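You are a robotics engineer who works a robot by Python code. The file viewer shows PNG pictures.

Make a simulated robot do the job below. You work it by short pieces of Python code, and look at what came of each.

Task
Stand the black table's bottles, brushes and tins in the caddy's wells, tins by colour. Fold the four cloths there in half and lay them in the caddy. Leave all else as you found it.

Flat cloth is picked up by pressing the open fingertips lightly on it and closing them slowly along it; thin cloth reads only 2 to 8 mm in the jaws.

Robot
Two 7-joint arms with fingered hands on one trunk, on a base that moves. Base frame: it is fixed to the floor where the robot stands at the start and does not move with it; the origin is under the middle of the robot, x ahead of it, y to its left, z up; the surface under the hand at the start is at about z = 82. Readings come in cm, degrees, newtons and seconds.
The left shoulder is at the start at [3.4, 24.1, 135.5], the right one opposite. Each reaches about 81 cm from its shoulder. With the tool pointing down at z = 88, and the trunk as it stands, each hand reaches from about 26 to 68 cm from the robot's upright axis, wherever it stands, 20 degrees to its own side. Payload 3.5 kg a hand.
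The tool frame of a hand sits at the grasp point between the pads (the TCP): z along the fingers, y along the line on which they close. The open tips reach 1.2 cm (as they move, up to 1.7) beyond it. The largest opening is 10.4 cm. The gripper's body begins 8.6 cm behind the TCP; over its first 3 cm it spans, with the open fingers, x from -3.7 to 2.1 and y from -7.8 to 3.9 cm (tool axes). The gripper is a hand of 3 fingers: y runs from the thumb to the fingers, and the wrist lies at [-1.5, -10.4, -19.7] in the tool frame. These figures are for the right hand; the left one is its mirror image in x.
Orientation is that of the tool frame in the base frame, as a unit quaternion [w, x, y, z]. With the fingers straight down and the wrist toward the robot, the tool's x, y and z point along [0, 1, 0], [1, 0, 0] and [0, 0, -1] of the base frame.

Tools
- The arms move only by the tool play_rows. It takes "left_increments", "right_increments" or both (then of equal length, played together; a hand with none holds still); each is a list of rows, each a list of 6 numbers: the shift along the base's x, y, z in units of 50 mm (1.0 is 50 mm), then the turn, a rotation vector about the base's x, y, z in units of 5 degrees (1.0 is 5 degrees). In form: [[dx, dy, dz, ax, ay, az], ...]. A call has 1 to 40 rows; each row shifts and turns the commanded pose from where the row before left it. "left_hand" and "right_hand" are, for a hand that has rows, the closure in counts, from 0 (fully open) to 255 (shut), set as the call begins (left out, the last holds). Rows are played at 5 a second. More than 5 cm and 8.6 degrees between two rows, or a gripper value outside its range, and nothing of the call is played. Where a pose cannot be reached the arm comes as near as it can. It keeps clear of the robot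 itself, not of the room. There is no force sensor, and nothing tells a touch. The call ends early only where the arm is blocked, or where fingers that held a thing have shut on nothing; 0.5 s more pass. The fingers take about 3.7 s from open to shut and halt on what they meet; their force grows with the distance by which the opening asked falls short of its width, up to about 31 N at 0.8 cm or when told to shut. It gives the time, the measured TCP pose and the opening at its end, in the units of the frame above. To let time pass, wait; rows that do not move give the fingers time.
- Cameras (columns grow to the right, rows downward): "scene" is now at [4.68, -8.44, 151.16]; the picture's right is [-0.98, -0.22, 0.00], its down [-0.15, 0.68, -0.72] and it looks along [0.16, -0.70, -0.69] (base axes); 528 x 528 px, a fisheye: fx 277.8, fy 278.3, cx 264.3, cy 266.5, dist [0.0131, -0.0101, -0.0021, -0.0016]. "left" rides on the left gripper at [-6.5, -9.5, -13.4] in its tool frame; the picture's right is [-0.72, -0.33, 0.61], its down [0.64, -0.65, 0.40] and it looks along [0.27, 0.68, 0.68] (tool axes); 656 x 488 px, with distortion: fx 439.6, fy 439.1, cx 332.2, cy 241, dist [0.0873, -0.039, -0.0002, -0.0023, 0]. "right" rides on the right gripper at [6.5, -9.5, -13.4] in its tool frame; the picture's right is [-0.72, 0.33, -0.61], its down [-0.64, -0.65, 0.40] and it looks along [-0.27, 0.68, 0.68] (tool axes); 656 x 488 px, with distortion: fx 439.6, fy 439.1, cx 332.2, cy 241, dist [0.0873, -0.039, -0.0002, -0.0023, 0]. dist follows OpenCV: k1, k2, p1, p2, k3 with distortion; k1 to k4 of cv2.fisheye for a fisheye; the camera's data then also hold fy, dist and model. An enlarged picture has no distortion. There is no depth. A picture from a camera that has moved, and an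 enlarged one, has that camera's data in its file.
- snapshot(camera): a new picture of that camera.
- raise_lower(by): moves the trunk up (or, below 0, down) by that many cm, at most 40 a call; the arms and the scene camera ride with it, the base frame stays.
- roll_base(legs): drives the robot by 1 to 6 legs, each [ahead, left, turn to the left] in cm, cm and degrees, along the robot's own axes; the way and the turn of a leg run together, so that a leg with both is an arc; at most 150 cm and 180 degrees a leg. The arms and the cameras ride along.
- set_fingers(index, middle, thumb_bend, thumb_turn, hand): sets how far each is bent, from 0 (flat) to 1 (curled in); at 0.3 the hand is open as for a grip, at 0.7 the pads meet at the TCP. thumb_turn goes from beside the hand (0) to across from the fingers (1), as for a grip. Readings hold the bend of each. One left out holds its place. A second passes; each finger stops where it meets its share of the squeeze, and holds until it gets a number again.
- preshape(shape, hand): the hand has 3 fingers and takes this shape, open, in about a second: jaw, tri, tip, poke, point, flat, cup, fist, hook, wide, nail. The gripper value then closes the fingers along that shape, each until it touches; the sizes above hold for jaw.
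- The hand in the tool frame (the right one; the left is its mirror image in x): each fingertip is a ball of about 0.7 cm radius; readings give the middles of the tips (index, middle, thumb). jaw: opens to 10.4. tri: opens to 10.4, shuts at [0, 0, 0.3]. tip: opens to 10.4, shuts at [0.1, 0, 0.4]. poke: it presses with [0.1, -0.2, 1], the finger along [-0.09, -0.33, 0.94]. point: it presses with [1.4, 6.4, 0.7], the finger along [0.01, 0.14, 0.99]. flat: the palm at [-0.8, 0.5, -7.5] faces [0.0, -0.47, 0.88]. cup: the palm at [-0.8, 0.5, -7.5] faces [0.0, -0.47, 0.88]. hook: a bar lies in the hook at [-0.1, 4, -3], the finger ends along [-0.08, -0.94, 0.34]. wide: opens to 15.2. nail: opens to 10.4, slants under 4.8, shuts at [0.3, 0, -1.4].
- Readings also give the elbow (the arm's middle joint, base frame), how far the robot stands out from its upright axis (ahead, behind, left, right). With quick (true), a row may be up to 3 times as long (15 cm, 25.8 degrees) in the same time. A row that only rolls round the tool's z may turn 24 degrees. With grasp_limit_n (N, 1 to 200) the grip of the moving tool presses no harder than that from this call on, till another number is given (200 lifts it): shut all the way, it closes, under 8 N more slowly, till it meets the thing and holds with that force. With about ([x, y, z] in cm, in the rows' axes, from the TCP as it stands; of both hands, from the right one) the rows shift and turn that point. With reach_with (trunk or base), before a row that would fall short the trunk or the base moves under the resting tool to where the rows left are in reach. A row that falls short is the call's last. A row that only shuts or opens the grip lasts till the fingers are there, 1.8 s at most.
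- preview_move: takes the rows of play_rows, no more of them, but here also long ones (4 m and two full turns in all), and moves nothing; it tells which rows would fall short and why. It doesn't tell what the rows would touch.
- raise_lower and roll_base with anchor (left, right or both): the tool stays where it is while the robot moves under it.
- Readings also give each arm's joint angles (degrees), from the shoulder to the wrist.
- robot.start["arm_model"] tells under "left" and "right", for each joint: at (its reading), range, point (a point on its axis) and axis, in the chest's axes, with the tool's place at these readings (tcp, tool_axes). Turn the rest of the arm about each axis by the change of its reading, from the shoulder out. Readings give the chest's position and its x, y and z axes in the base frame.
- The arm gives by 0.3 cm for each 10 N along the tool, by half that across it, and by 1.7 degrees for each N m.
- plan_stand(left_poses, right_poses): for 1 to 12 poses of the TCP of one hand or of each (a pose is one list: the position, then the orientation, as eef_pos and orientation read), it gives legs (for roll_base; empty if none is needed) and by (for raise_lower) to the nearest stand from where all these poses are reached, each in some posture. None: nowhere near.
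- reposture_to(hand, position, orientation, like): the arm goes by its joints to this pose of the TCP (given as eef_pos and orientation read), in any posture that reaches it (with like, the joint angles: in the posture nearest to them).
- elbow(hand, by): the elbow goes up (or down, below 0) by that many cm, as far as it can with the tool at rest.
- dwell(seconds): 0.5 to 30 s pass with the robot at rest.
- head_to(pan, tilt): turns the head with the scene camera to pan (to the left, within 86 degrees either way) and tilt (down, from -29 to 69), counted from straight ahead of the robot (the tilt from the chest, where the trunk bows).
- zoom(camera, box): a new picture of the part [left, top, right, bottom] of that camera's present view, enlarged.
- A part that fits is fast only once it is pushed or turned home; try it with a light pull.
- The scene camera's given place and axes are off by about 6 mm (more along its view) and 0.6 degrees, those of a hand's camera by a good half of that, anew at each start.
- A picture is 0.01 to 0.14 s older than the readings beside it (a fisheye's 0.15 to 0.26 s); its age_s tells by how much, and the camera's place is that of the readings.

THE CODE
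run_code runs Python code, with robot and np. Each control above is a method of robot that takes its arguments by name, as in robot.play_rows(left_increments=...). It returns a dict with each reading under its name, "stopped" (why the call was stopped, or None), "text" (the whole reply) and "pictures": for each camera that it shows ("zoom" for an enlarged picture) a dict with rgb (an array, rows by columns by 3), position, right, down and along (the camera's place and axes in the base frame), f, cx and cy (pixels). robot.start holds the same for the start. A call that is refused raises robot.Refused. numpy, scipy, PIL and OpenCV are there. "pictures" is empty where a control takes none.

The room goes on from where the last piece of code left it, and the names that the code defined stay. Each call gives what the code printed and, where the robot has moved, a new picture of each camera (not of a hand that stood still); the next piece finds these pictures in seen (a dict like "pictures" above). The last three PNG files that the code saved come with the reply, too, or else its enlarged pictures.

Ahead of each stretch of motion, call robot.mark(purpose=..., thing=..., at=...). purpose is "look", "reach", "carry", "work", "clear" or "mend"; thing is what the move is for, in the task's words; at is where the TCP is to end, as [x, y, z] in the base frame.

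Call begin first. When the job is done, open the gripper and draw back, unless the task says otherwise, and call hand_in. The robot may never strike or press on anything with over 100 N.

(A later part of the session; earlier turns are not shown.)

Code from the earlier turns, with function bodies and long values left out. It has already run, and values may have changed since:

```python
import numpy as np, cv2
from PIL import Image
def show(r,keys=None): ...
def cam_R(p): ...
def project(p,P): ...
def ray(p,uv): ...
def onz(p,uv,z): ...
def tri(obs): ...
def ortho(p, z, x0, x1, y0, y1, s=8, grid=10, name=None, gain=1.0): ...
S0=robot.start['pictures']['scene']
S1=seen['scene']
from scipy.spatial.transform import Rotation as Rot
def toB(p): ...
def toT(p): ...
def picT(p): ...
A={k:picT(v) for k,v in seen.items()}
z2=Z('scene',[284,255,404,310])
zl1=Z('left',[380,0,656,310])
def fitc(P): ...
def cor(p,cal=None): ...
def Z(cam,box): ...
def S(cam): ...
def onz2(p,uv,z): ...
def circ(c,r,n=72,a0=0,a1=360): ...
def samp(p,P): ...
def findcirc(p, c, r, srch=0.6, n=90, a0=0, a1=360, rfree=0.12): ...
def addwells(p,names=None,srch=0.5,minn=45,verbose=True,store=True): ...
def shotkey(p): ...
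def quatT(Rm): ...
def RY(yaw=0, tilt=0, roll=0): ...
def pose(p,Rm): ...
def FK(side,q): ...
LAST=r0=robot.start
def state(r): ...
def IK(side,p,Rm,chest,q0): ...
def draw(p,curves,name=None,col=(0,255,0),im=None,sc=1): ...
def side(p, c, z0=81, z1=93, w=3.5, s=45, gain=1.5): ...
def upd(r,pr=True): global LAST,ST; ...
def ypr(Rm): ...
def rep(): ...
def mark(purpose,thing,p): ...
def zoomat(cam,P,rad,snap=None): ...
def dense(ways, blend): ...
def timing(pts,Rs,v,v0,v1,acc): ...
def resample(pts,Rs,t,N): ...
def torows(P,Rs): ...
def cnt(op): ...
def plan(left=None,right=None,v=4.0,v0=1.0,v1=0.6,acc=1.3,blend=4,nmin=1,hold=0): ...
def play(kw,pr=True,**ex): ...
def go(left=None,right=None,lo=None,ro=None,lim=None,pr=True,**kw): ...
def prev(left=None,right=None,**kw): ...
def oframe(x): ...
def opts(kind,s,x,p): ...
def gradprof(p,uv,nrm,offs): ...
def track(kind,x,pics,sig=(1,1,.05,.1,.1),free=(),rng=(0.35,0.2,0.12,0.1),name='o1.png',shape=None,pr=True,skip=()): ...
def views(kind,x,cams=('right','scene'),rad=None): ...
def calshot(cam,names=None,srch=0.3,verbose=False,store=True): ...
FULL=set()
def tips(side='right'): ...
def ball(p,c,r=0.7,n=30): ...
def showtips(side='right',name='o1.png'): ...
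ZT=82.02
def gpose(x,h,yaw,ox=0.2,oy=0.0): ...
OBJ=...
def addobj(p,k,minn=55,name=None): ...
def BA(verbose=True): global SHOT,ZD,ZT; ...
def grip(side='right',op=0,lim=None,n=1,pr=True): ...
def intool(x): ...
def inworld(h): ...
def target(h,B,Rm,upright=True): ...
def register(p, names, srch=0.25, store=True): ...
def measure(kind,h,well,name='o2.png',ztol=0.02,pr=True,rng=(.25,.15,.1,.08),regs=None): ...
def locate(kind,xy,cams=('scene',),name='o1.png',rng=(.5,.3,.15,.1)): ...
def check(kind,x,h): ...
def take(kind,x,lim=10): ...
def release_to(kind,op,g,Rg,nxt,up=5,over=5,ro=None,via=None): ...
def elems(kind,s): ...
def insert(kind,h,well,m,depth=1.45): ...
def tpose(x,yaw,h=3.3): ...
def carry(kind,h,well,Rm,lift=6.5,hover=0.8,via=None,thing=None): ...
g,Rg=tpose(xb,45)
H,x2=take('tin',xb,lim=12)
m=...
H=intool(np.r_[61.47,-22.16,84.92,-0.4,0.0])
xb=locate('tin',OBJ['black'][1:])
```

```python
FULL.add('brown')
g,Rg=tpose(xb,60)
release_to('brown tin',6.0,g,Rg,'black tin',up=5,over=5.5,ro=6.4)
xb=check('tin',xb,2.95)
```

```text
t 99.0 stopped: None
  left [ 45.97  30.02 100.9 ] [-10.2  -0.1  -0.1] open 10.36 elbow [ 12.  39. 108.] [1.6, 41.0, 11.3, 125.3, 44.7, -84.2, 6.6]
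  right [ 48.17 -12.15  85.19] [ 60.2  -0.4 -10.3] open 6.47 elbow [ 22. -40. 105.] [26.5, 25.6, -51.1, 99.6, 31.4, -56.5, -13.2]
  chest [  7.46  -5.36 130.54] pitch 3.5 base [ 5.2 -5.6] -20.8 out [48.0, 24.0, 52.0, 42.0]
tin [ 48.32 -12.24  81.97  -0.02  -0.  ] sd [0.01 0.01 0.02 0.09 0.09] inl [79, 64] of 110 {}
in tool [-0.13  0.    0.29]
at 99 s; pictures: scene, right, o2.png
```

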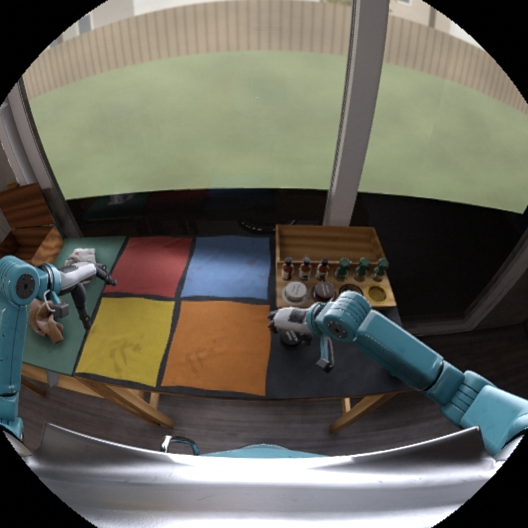

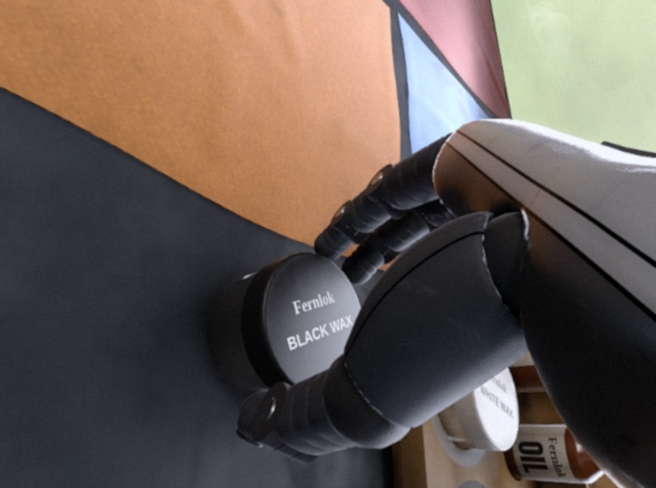

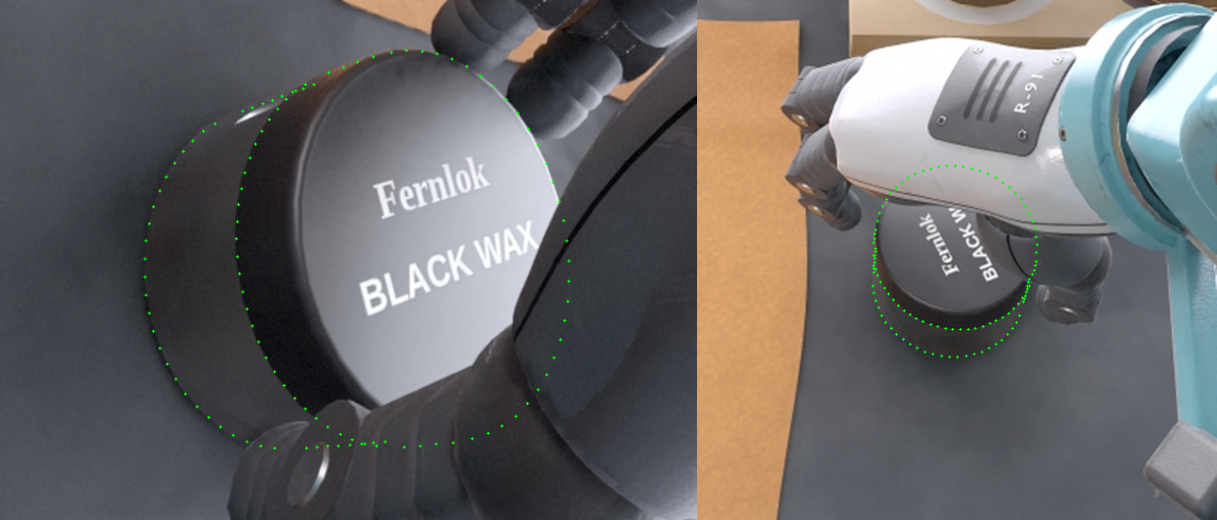

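```python
H,x2=take('tin',xb,lim=12)
if 4.2<LAST['right_opening']<5.8 and np.abs(x2[3:]).max()<4:
    m=carry('tin',H,'black',RY(68,0,-10),lift=5.8,thing='black tin',via=[(np.array([56,-27,91]),RY(68,0,-10))])
```

```text
opening 4.65 [[0.64, 3.11, 0.31], [-1.06, 2.96, 0.4], [0.03, -3.21, 0.32]]
tin [ 48.35 -12.23  82.02  -0.22   0.72] sd [0.02 0.01 0.02 0.24 0.28] inl [77, 59] of 110 {}
held [0.39 0.06 3.13] [-0.169  0.003 -0.986]
t 103.6 stopped: None
  left [ 45.97  30.02 100.9 ] [-10.2  -0.1  -0.1] open 10.36 elbow [ 12.  39. 108.] [1.6, 41.0, 11.3, 125.3, 44.7, -84.2, 6.6]
  right [ 61.12 -30.11  88.15] [67.8  0.3 -9.5] open 4.65 elbow [ 28. -44. 112.] [44.6, 32.9, -41.5, 63.9, 76.5, -57.9, -65.3]
  chest [  7.47  -5.35 130.54] pitch 3.5 base [ 5.2 -5.6] -20.8 out [60.0, 24.0, 52.0, 46.0]
tin [ 61.21 -30.05  84.98   0.49  -0.87] sd [0.02 0.01 0.01 0.2  0.26] inl [83] of 110 {}
   right rim [[0.05, 0.05, 74.0]] off [-0.16  0.01] h 0.92 tilt [ 0.5 -0.9] in hand [0.07 0.01 0.01]
tin [ 61.13 -30.11  85.     0.19  -0.39] sd [0.02 0.01 0.02 0.21 0.21] inl [94] of 110 {}
   scene rim [[0.0, -0.03, 84.0]] off [-0.18  0.02] h 0.93 tilt [ 0.2 -0.4] in hand [ 0.12 -0.07 -0.02]
at 104 s; pictures: scene, right, o1.png, o2.png
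```

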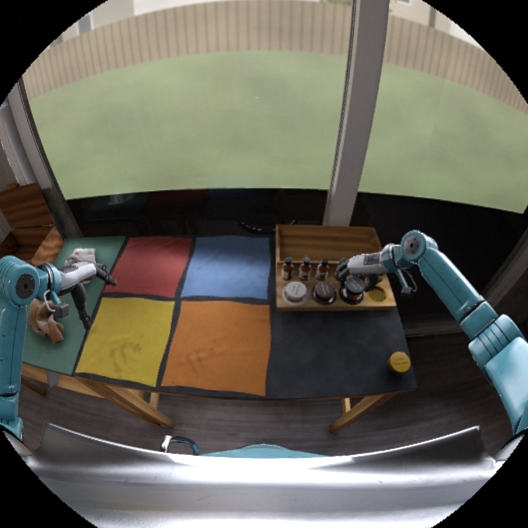

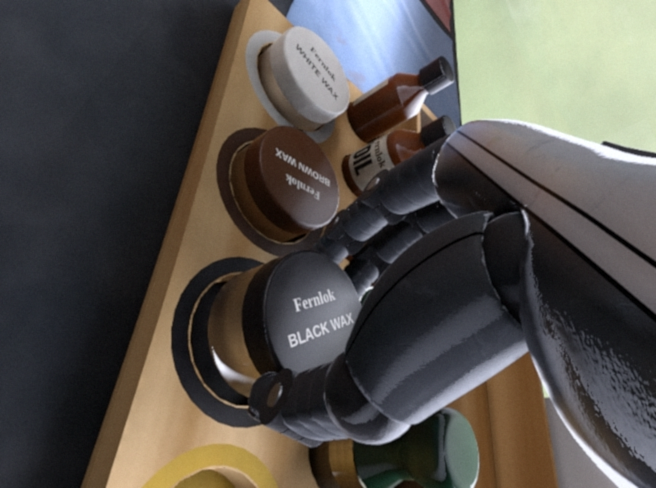

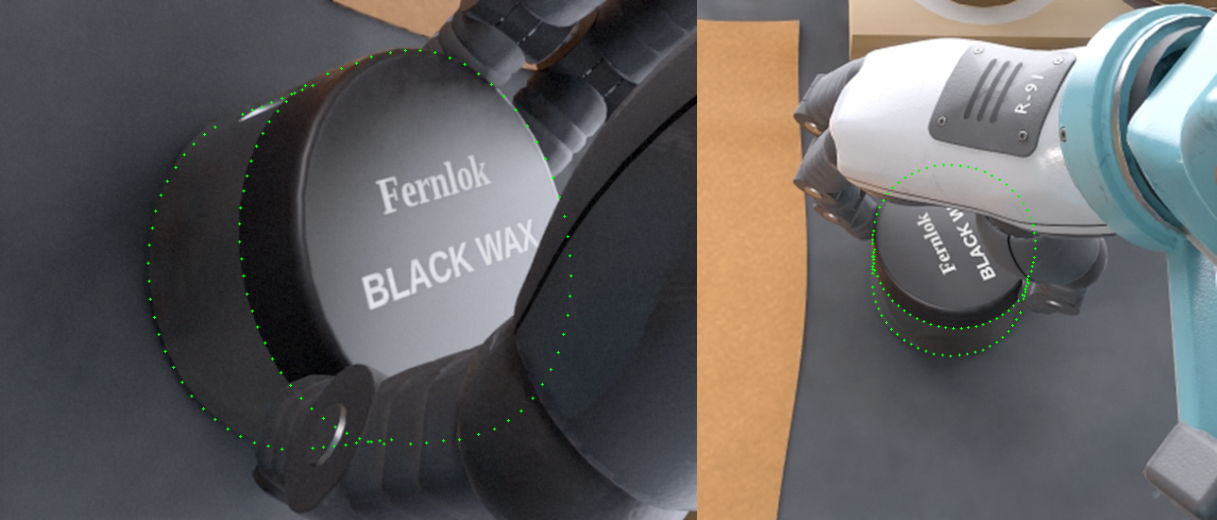

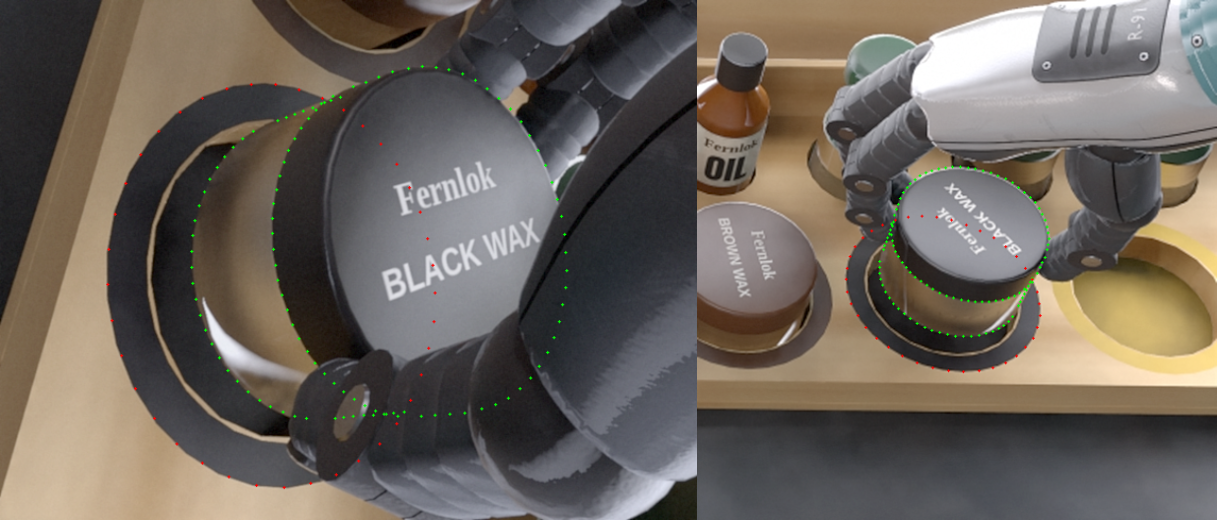

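```python
H=intool(np.r_[61.2,-30.06,84.98,0.4,-0.7])
insert('tin',H,'black',m,depth=1.42)
xb=locate('tin',OBJ['gold'][1:])
```

```text
tin [ 61.4  -30.17  82.65  -0.62   0.09] sd [0.03 0.03 0.02 0.4  0.47] inl [44] of 110 {}
z [ 61.29 -30.15  85.81] asked 85.8 shift in hand [-0.05 -0.06  0.  ] off [ 0.08 -0.06 -1.42] open 4.58
tin [ 39.37 -38.78  81.95  -0.     0.01] sd [0.01 0.01 0.02 0.05 0.05] inl [95] of 110 {}
at 105 s; pictures: scene, right, o2.png, o1.png
```

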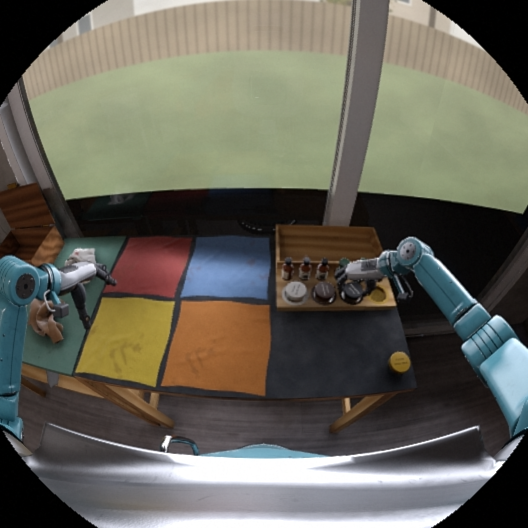

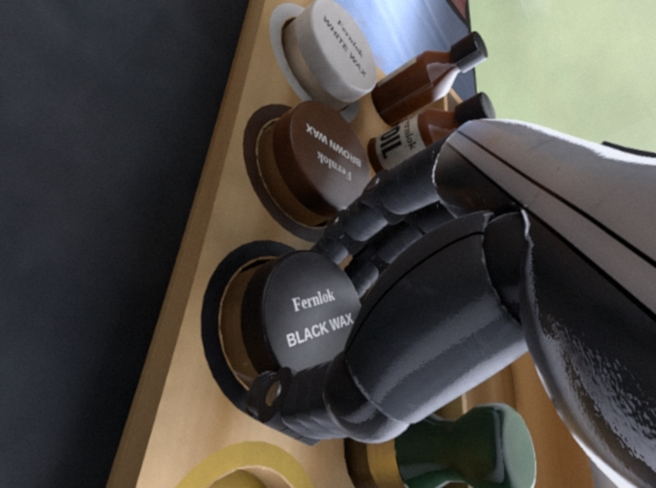

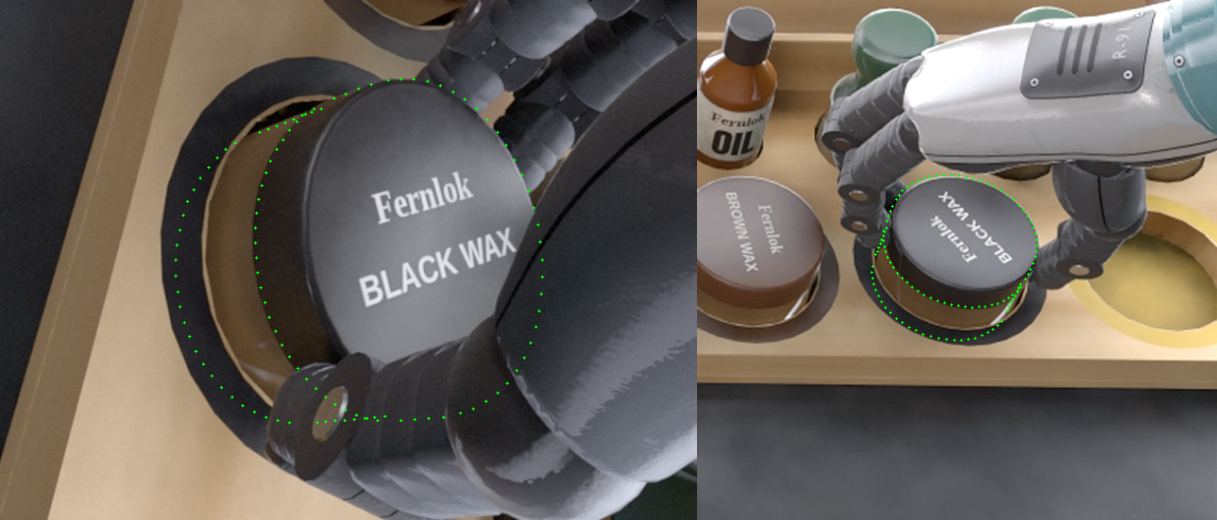

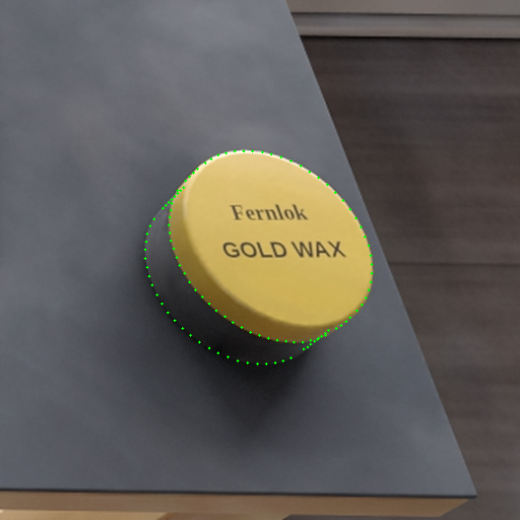

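```python
FULL.add('black')
g,Rg=tpose(xb,42)
release_to('black tin',6.0,g,Rg,'gold tin',up=5,over=5.5,ro=6.4,via=[(np.array([54,-32.5,91]),RY(64,0,-10))])
xb=check('tin',xb,2.95)
```

```text
t 109.1 stopped: None
  left [ 45.97  30.01 100.91] [-10.2  -0.1  -0.1] open 10.36 elbow [ 12.  39. 108.] [1.6, 41.0, 11.2, 125.3, 44.7, -84.2, 6.6]
  right [ 39.17 -38.48  85.19] [42.3  0.1 -9.9] open 6.4 elbow [  9. -57. 118.] [-9.4, 68.7, -27.6, 115.0, 40.7, -28.1, -2.0]
  chest [  7.45  -5.36 130.57] pitch 3.5 base [ 5.2 -5.6] -20.8 out [48.0, 24.0, 52.0, 59.0]
tin [ 39.38 -38.78  82.    -0.03   0.05] sd [0.01 0.01 0.01 0.09 0.09] inl [84, 87] of 110 {}
in tool [-0.32 -0.05  0.3 ]
at 109 s; pictures: scene, right, o2.png
```

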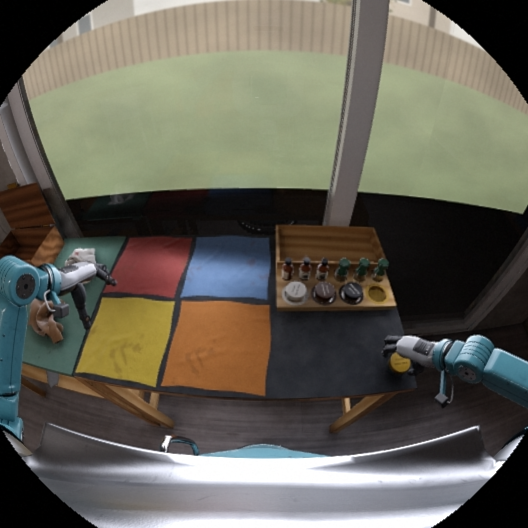

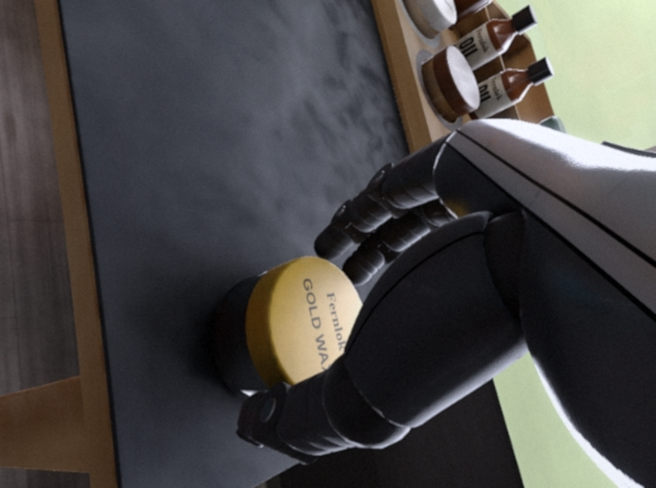

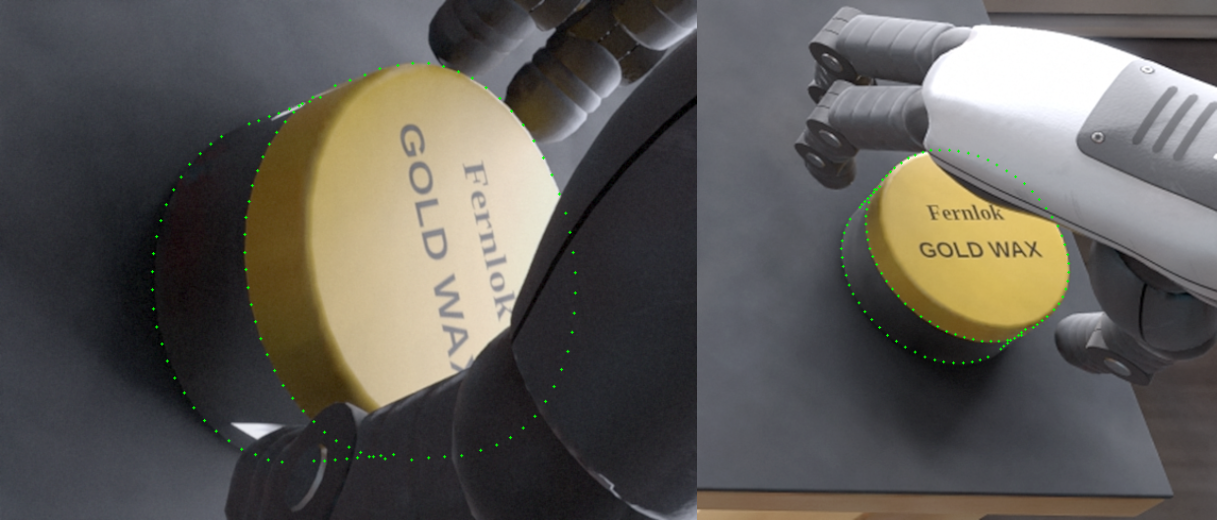

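```python
H,x2=take('tin',xb,lim=12)
if 4.2<LAST['right_opening']<5.8 and np.abs(x2[3:]).max()<4:
    m=carry('tin',H,'gold',RY(68,0,-10),lift=5.2,thing='gold tin',via=[(np.array([56,-38.3,90.5]),RY(68,0,-10))])
```

```text
opening 4.65 [[0.67, 2.96, 0.41], [-1.13, 2.93, 0.47], [-0.05, -3.27, 0.28]]
tin [ 39.33 -38.77  82.07   0.28   0.64] sd [0.01 0.01 0.01 0.2  0.25] inl [64, 85] of 110 {}
held [ 0.26 -0.07  3.16] [-0.169  0.014 -0.985]
t 113.3 stopped: None
  left [ 45.97  30.02 100.9 ] [-10.2  -0.1  -0.1] open 10.36 elbow [ 12.  39. 108.] [1.6, 41.0, 11.2, 125.3, 44.7, -84.2, 6.6]
  right [ 60.97 -38.    88.02] [68.1  0.8 -9.8] open 4.65 elbow [ 28. -46. 114.] [46.0, 37.4, -39.2, 54.1, 86.7, -60.6, -80.5]
  chest [  7.46  -5.37 130.57] pitch 3.5 base [ 5.2 -5.6] -20.8 out [60.0, 24.0, 52.0, 49.0]
tin [ 61.38 -38.11  84.85  -1.08  -0.58] sd [0.02 0.02 0.02 0.22 0.29] inl [86] of 110 {}
   right rim [[0.05, 0.07, 73.0]] off [ 0.12 -0.07] h 0.79 tilt [-1.1 -0.6] in hand [-0.13  0.08  0.03]
tin [ 61.36 -38.17  84.86  -1.3   -0.23] sd [0.02 0.02 0.02 0.22 0.22] inl [101] of 110 {}
   scene rim [[-0.0, -0.03, 82.0]] off [ 0.16 -0.03] h 0.8 tilt [-1.3 -0.2] in hand [-0.14  0.01  0.02]
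at 113 s; pictures: scene, right, o1.png, o2.png
```

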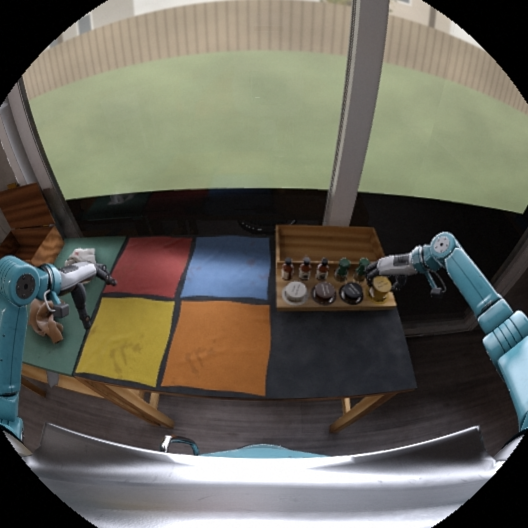

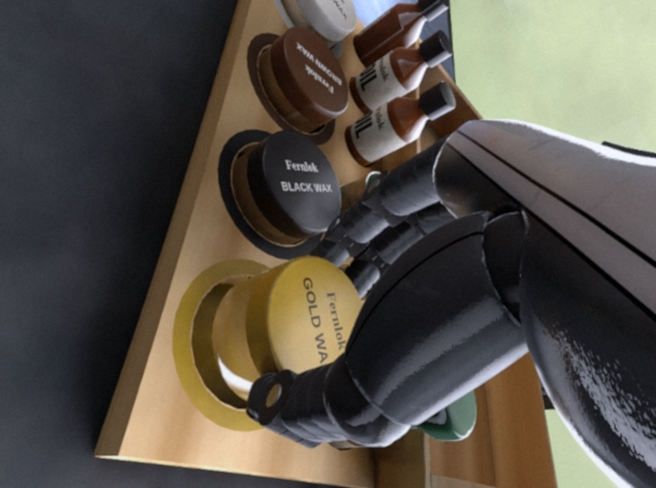

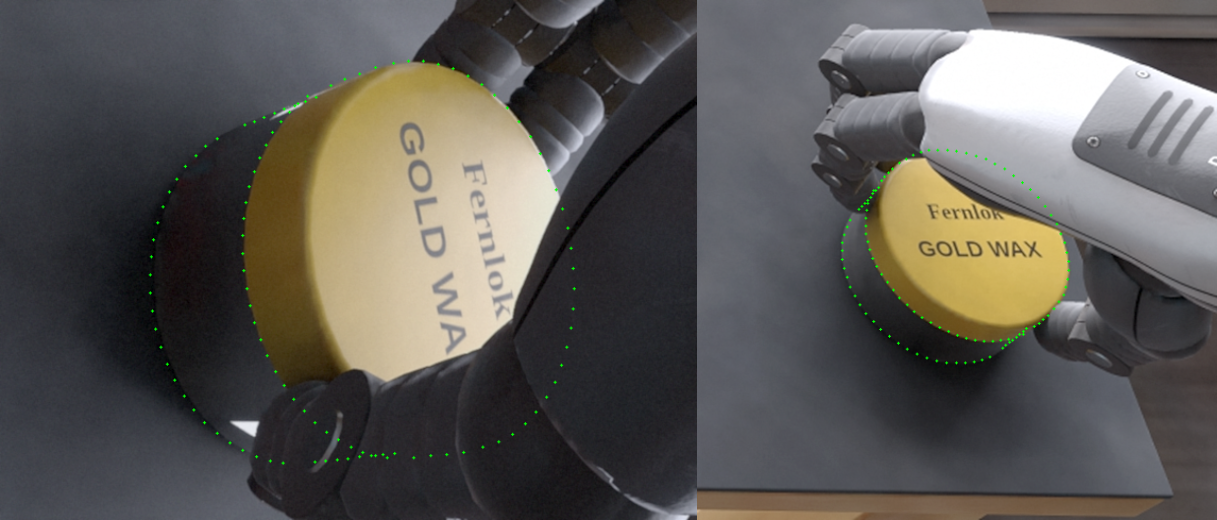

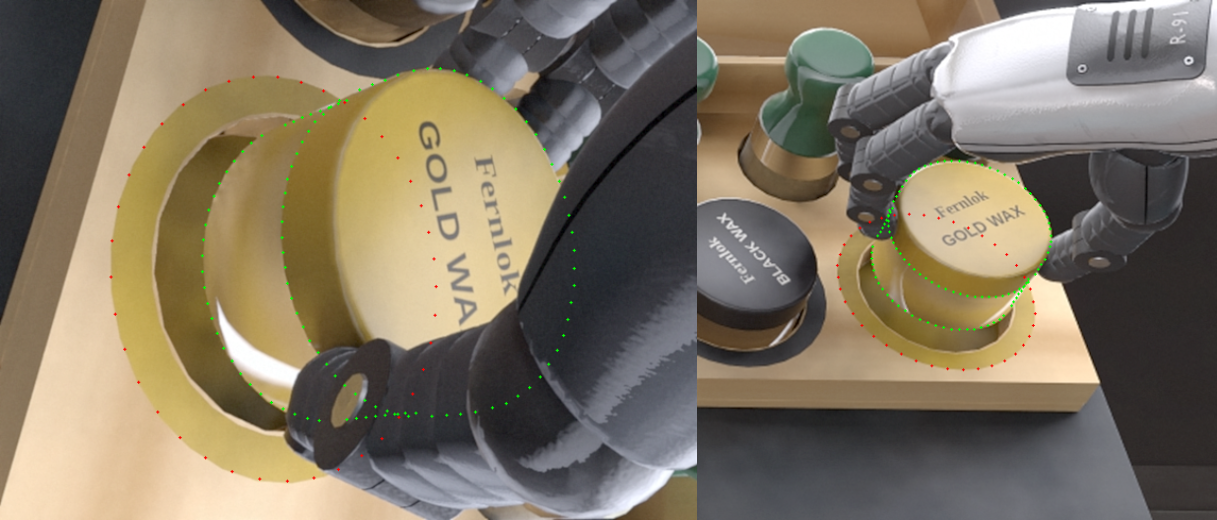

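```python
H=intool(np.r_[61.37,-38.13,84.85,-1.1,-0.4])
insert('tin',H,'gold',m,depth=1.42)
zc1=Z('scene',[70,225,280,400])
ortho(cor(zc1),ZT+0.15,30,94,-12,50,s=15,grid=5,name='o1.png',gain=1.3)
zt=Z('scene',[268,218,398,275])
Image.fromarray(cv2.resize(zt['rgb'],None,fx=2,fy=2,interpolation=cv2.INTER_CUBIC)).save('o3.png')
```

```text
tin [ 61.24 -38.08  82.65  -0.97  -0.01] sd [0.03 0.02 0.02 0.4  0.42] inl [55] of 110 {}
z [ 60.84 -37.91  85.82] asked 85.81 shift in hand [-0.01 -0.04 -0.  ] off [ 0.04  0.04 -1.41] open 4.58
at 115 s; pictures: scene, right, o2.png, o1.png, o3.png
```

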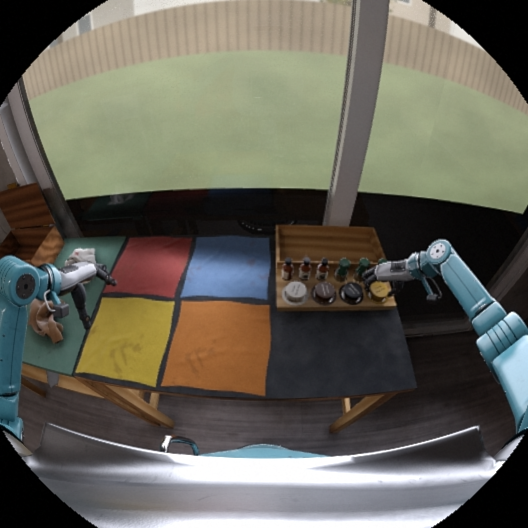

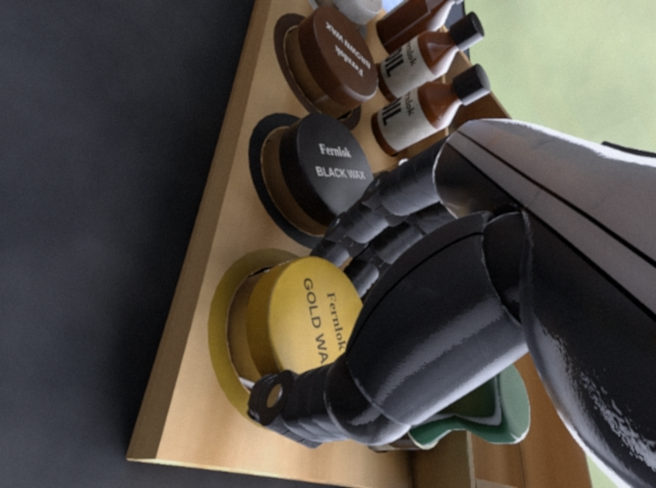

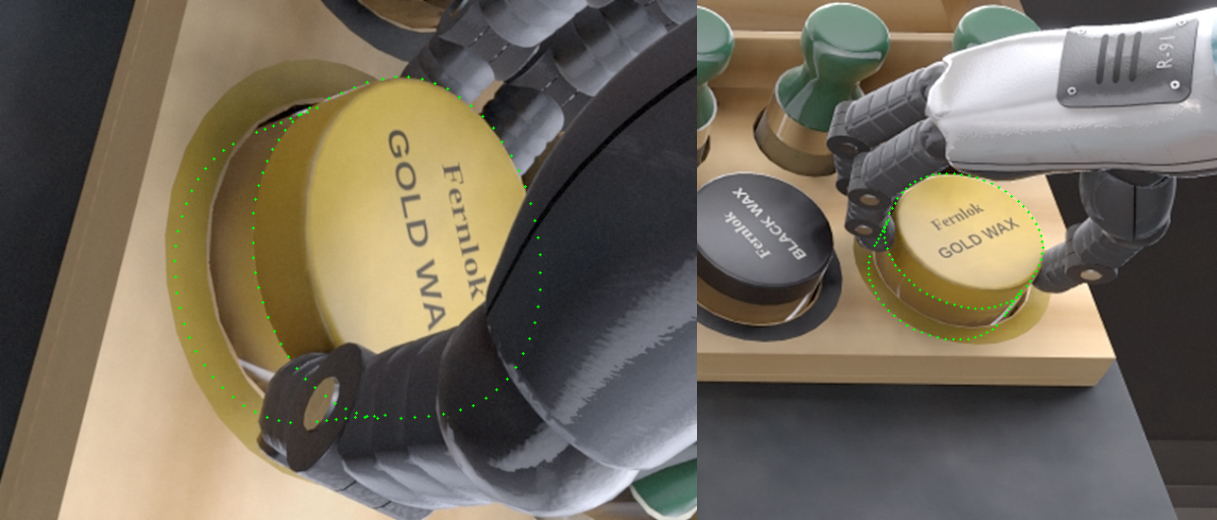

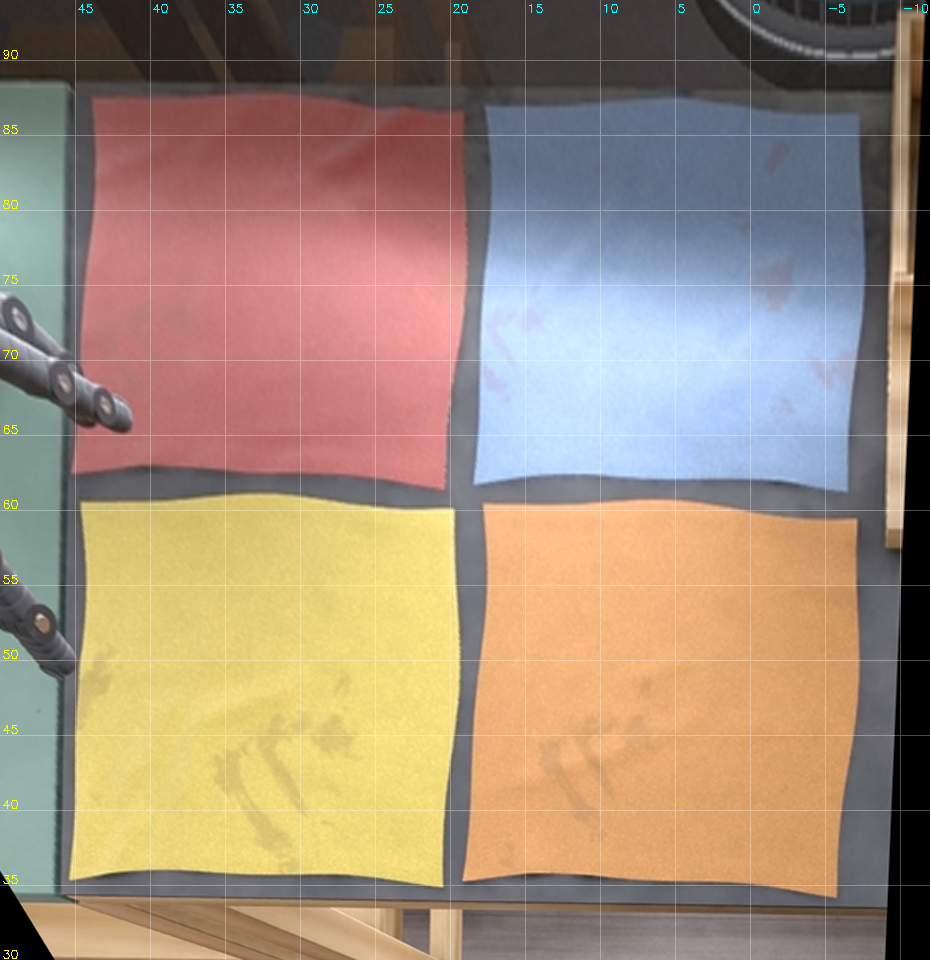

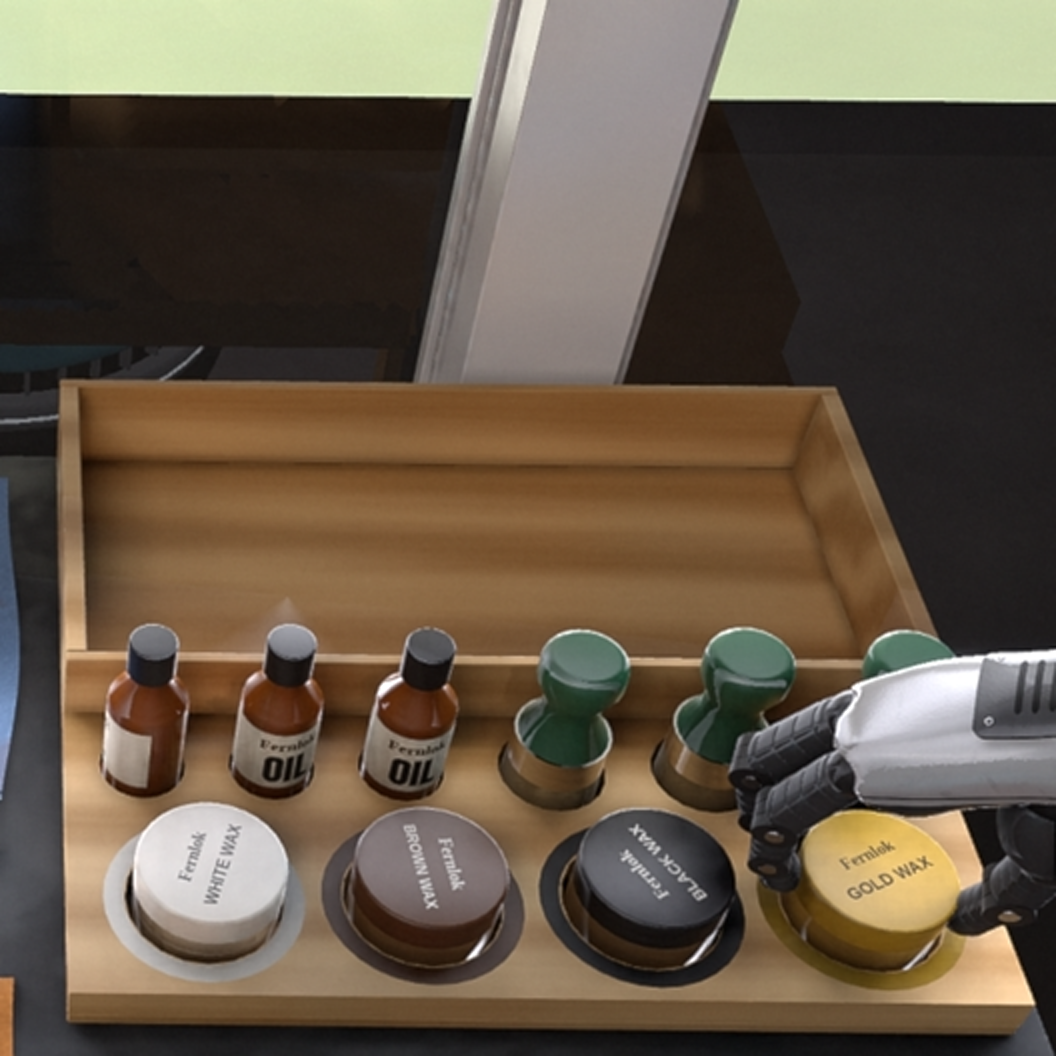

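```python
q=cor(zt); qa=cor(z2)
def T2(uv): return (np.array(uv)-0.5)/2
print('tray BR outer',tri([(q,T2((836,387))),(cor(A['right']),(387,65)),(qa,(399,34))]))
print('tray BL outer',tri([(q,T2((60,380))),(cor(zl1),(116,22)),(qa,(20,31))]))
print('tray FR',tri([(cor(A['right']),(352,113)),(qa,(457,169))]))
for z in (87.0,87.3):
    print(z,onz(q,T2([(60,380),(836,387),(78,388),(822,394),(67,652),(86,651),(500,657),(500,663)]),z))
for z in (82.4,82.56): print('floor',z,onz(q,T2([(82,461),(793,467)]),z))
# window post: vertical edges seen from two stands
def azline(p,uv):
    d=ray(p,[uv])[0]; return np.array(p['position'][:2]),d[:2]/np.linalg.norm(d[:2])
def inter(l1,l2):
    t=np.linalg.solve(np.c_[l1[1],-l2[1]],l2[0]-l1[0]); return np.round(l1[0]+t[0]*l1[1],1)
s1=picT(S1); s1['cam']='scene'; s0=picT(S0); s0['cam']='scene'
zp=Z('scene',[300,60,400,240])
zr_=Z('scene',[180,180,330,245])
for nm,by in (('a83 t0',0),('a83 t15',15)):
    r=robot.plan_stand(left_poses=[pose([83,-16.5,85],RY(0,by)),pose([73,-16.5,100],RY(0,by))],right_poses=[pose([83,-36,85],RY(0,by)),pose([73,-36,100],RY(0,by))]); print(nm,r['text'])
```

```text
tray BR outer (array([ 86.81, -43.39,  86.94]), [0.13, 0.08, 0.06])
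tray BL outer (array([87.36, -9.53, 86.87]), [0.05, 0.04, 0.09])
tray FR (array([ 69.88, -42.78,  87.32]), [0.09, 0.09])
87.0 [[ 87.27  -9.55  87.  ]
 [ 86.84 -43.51  87.  ]
 [ 86.73 -10.32  87.  ]
 [ 86.37 -42.77  87.  ]
 [ 71.05  -9.34  87.  ]
 [ 71.11 -10.07  87.  ]
 [ 70.8  -26.03  87.  ]
 [ 70.49 -25.98  87.  ]]
87.3 [[ 86.91  -9.53  87.3 ]
 [ 86.48 -43.31  87.3 ]
 [ 86.38 -10.3   87.3 ]
 [ 86.01 -42.57  87.3 ]
 [ 70.78  -9.32  87.3 ]
 [ 70.83 -10.05  87.3 ]
 [ 70.52 -25.93  87.3 ]
 [ 70.21 -25.87  87.3 ]]
floor 82.4 [[ 87.1  -10.71  82.4 ]
 [ 86.72 -42.98  82.4 ]]
floor 82.56 [[ 86.92 -10.7   82.56]
 [ 86.55 -42.88  82.56]]
a83 t0 legs: [[15.0, -7.5, 0.0]]
by: -10.0
a83 t15 legs: [[7.5, -15.0, 0.0]]
by: -20.0
at 115 s; pictures: scene, 387_zoom.png, 388_zoom.png
```

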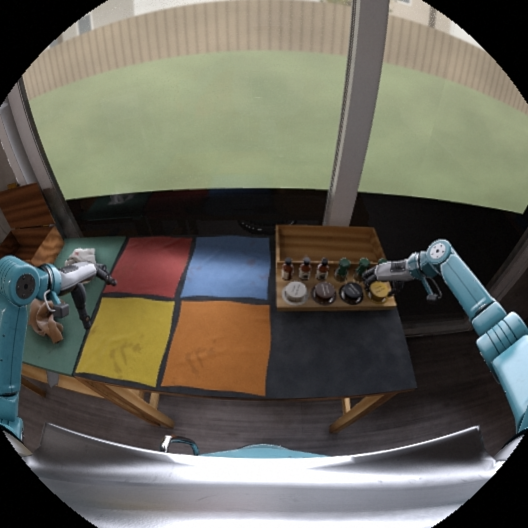

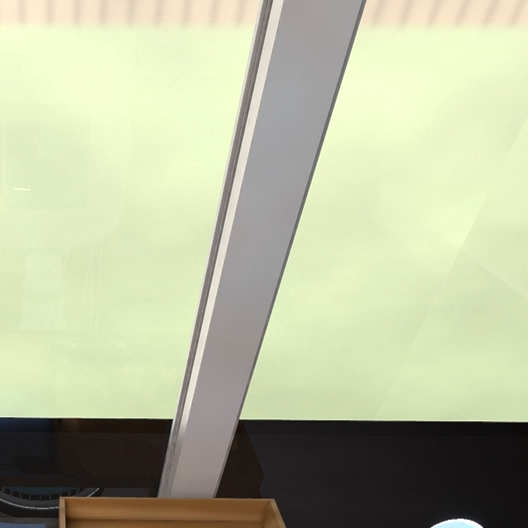

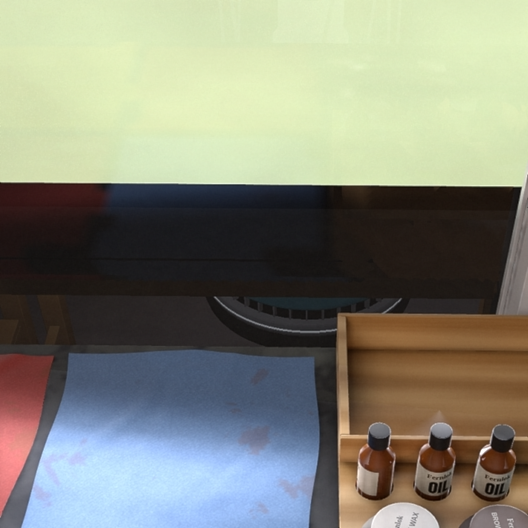

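```python
sc=S('scene')
print('post right',inter(azline(cor(s0),(261,150)),azline(cor(zp),(238,420))),'post left',inter(azline(cor(s0),(245,150)),azline(cor(zp),(190,420))))
zf1=Z('scene',[40,350,230,450]); zf2=Z('scene',[290,365,430,450])
ortho(cor(sc),0,0,90,-70,130,s=5,grid=10,name='o1.png',gain=1.6)
print(onz(cor(A['scene']),[(338,418),(160,424)],0),onz(cor(sc),[(334,432),(170,427)],0))
Image.fromarray((255*(np.hstack([zf1['rgb'],zf2['rgb']])/255.)**0.65).astype(np.uint8)).save('o2.png')
```

```text
post right [ 89.  -34.9] post left [ 95.5 -30. ]
[[ 37.13 -40.04   0.  ]
 [ 31.88  55.22   0.  ]] [[ 34.86 -40.99   0.  ]
 [ 36.22  42.62   0.  ]]
at 115 s; pictures: o1.png, o2.png
```

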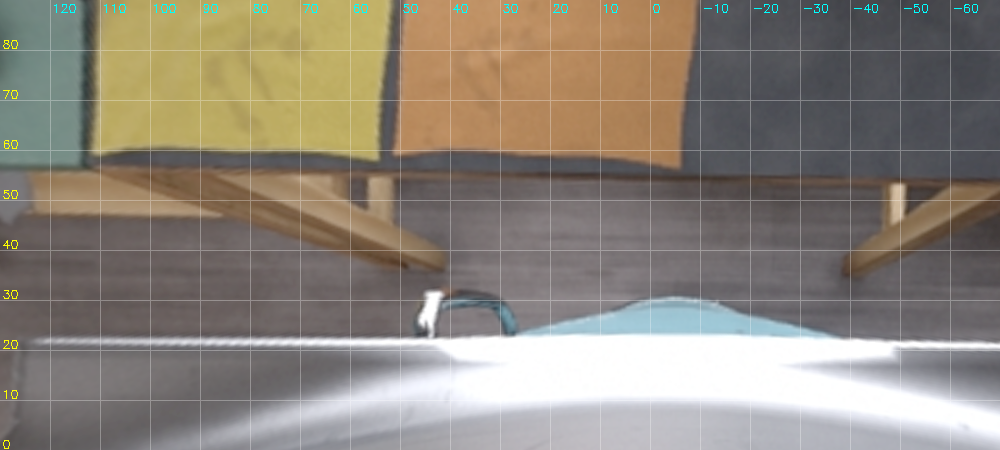

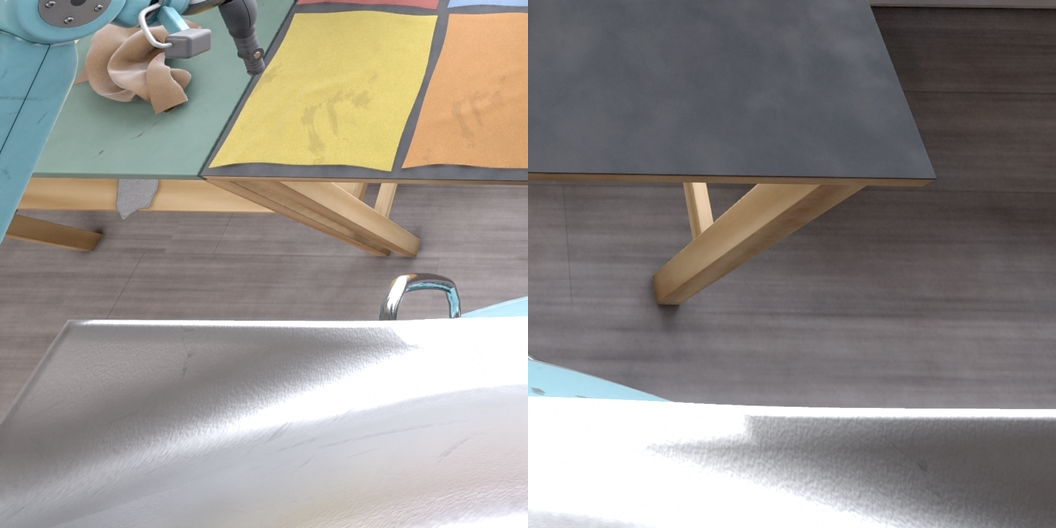

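```python
def longrows(s,p,Rm):
    P=np.array([ST[s][0],p],float); return torows(P,Rot.from_matrix(np.array([ST[s][1],Rm])))
for a,t,yw,rl in ((78,15,0,0),(78,10,0,0),(78,5,0,0),(76,15,0,0),(78,15,0,10),(78,15,10,10),(69.5,0,0,0)):
    r=robot.preview_move(right_increments=longrows('right',[a,-15.4,84.3],RY(yw,t,rl)))
    print(a,t,yw,rl,r['text'].split('\n')[0])
im=np.hstack([cv2.resize(S0['rgb'][120:220,220:290],None,fx=7,fy=7,interpolation=cv2.INTER_CUBIC),cv2.resize(A['scene']['rgb'][140:240,320:390],None,fx=7,fy=7,interpolation=cv2.INTER_CUBIC)])
Image.fromarray(im).save('o1.png')
```

```text
78 15 0 0 right hand would fall short: row 1 (row 1: the arm is stretched; short by 7.0 cm and 17.0 degrees; the last pose is in reach with the trunk moved by -15.0 cm; with reach_with the robot looks for a place from which the rows are in reach)
78 10 0 0 right hand would fall short: row 1 (row 1: the arm is stretched; short by 8.2 cm and 19.0 degrees; the last pose is in reach with the trunk moved by -20.0 cm; with reach_with the robot looks for a place from which the rows are in reach)
78 5 0 0 right hand would fall short: row 1 (row 1: the arm is stretched; short by 9.5 cm and 23.0 degrees; the last pose is in reach with the trunk moved by -20.0 cm; with reach_with the robot looks for a place from which the rows are in reach)
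76 15 0 0 right hand would fall short: row 1 (row 1: the arm is stretched; short by 3.9 cm and 10.0 degrees; the last pose is in reach with the trunk moved by -15.0 cm; with reach_with the robot looks for a place from which the rows are in reach)
78 15 0 10 right hand would fall short: row 1 (row 1: the arm is stretched; short by 8.4 cm and 20.0 degrees; the last pose is in reach with the trunk moved by -15.0 cm; with reach_with the robot looks for a place from which the rows are in reach)
78 15 10 10 right hand would fall short: row 1 (row 1: the arm is stretched; short by 11.5 cm and 24.0 degrees; the last pose is in reach with the trunk moved by -15.0 cm; with reach_with the robot looks for a place from which the rows are in reach)
69.5 0 0 0 every row is in reach
at 115 s; pictures: scene, o1.png
```

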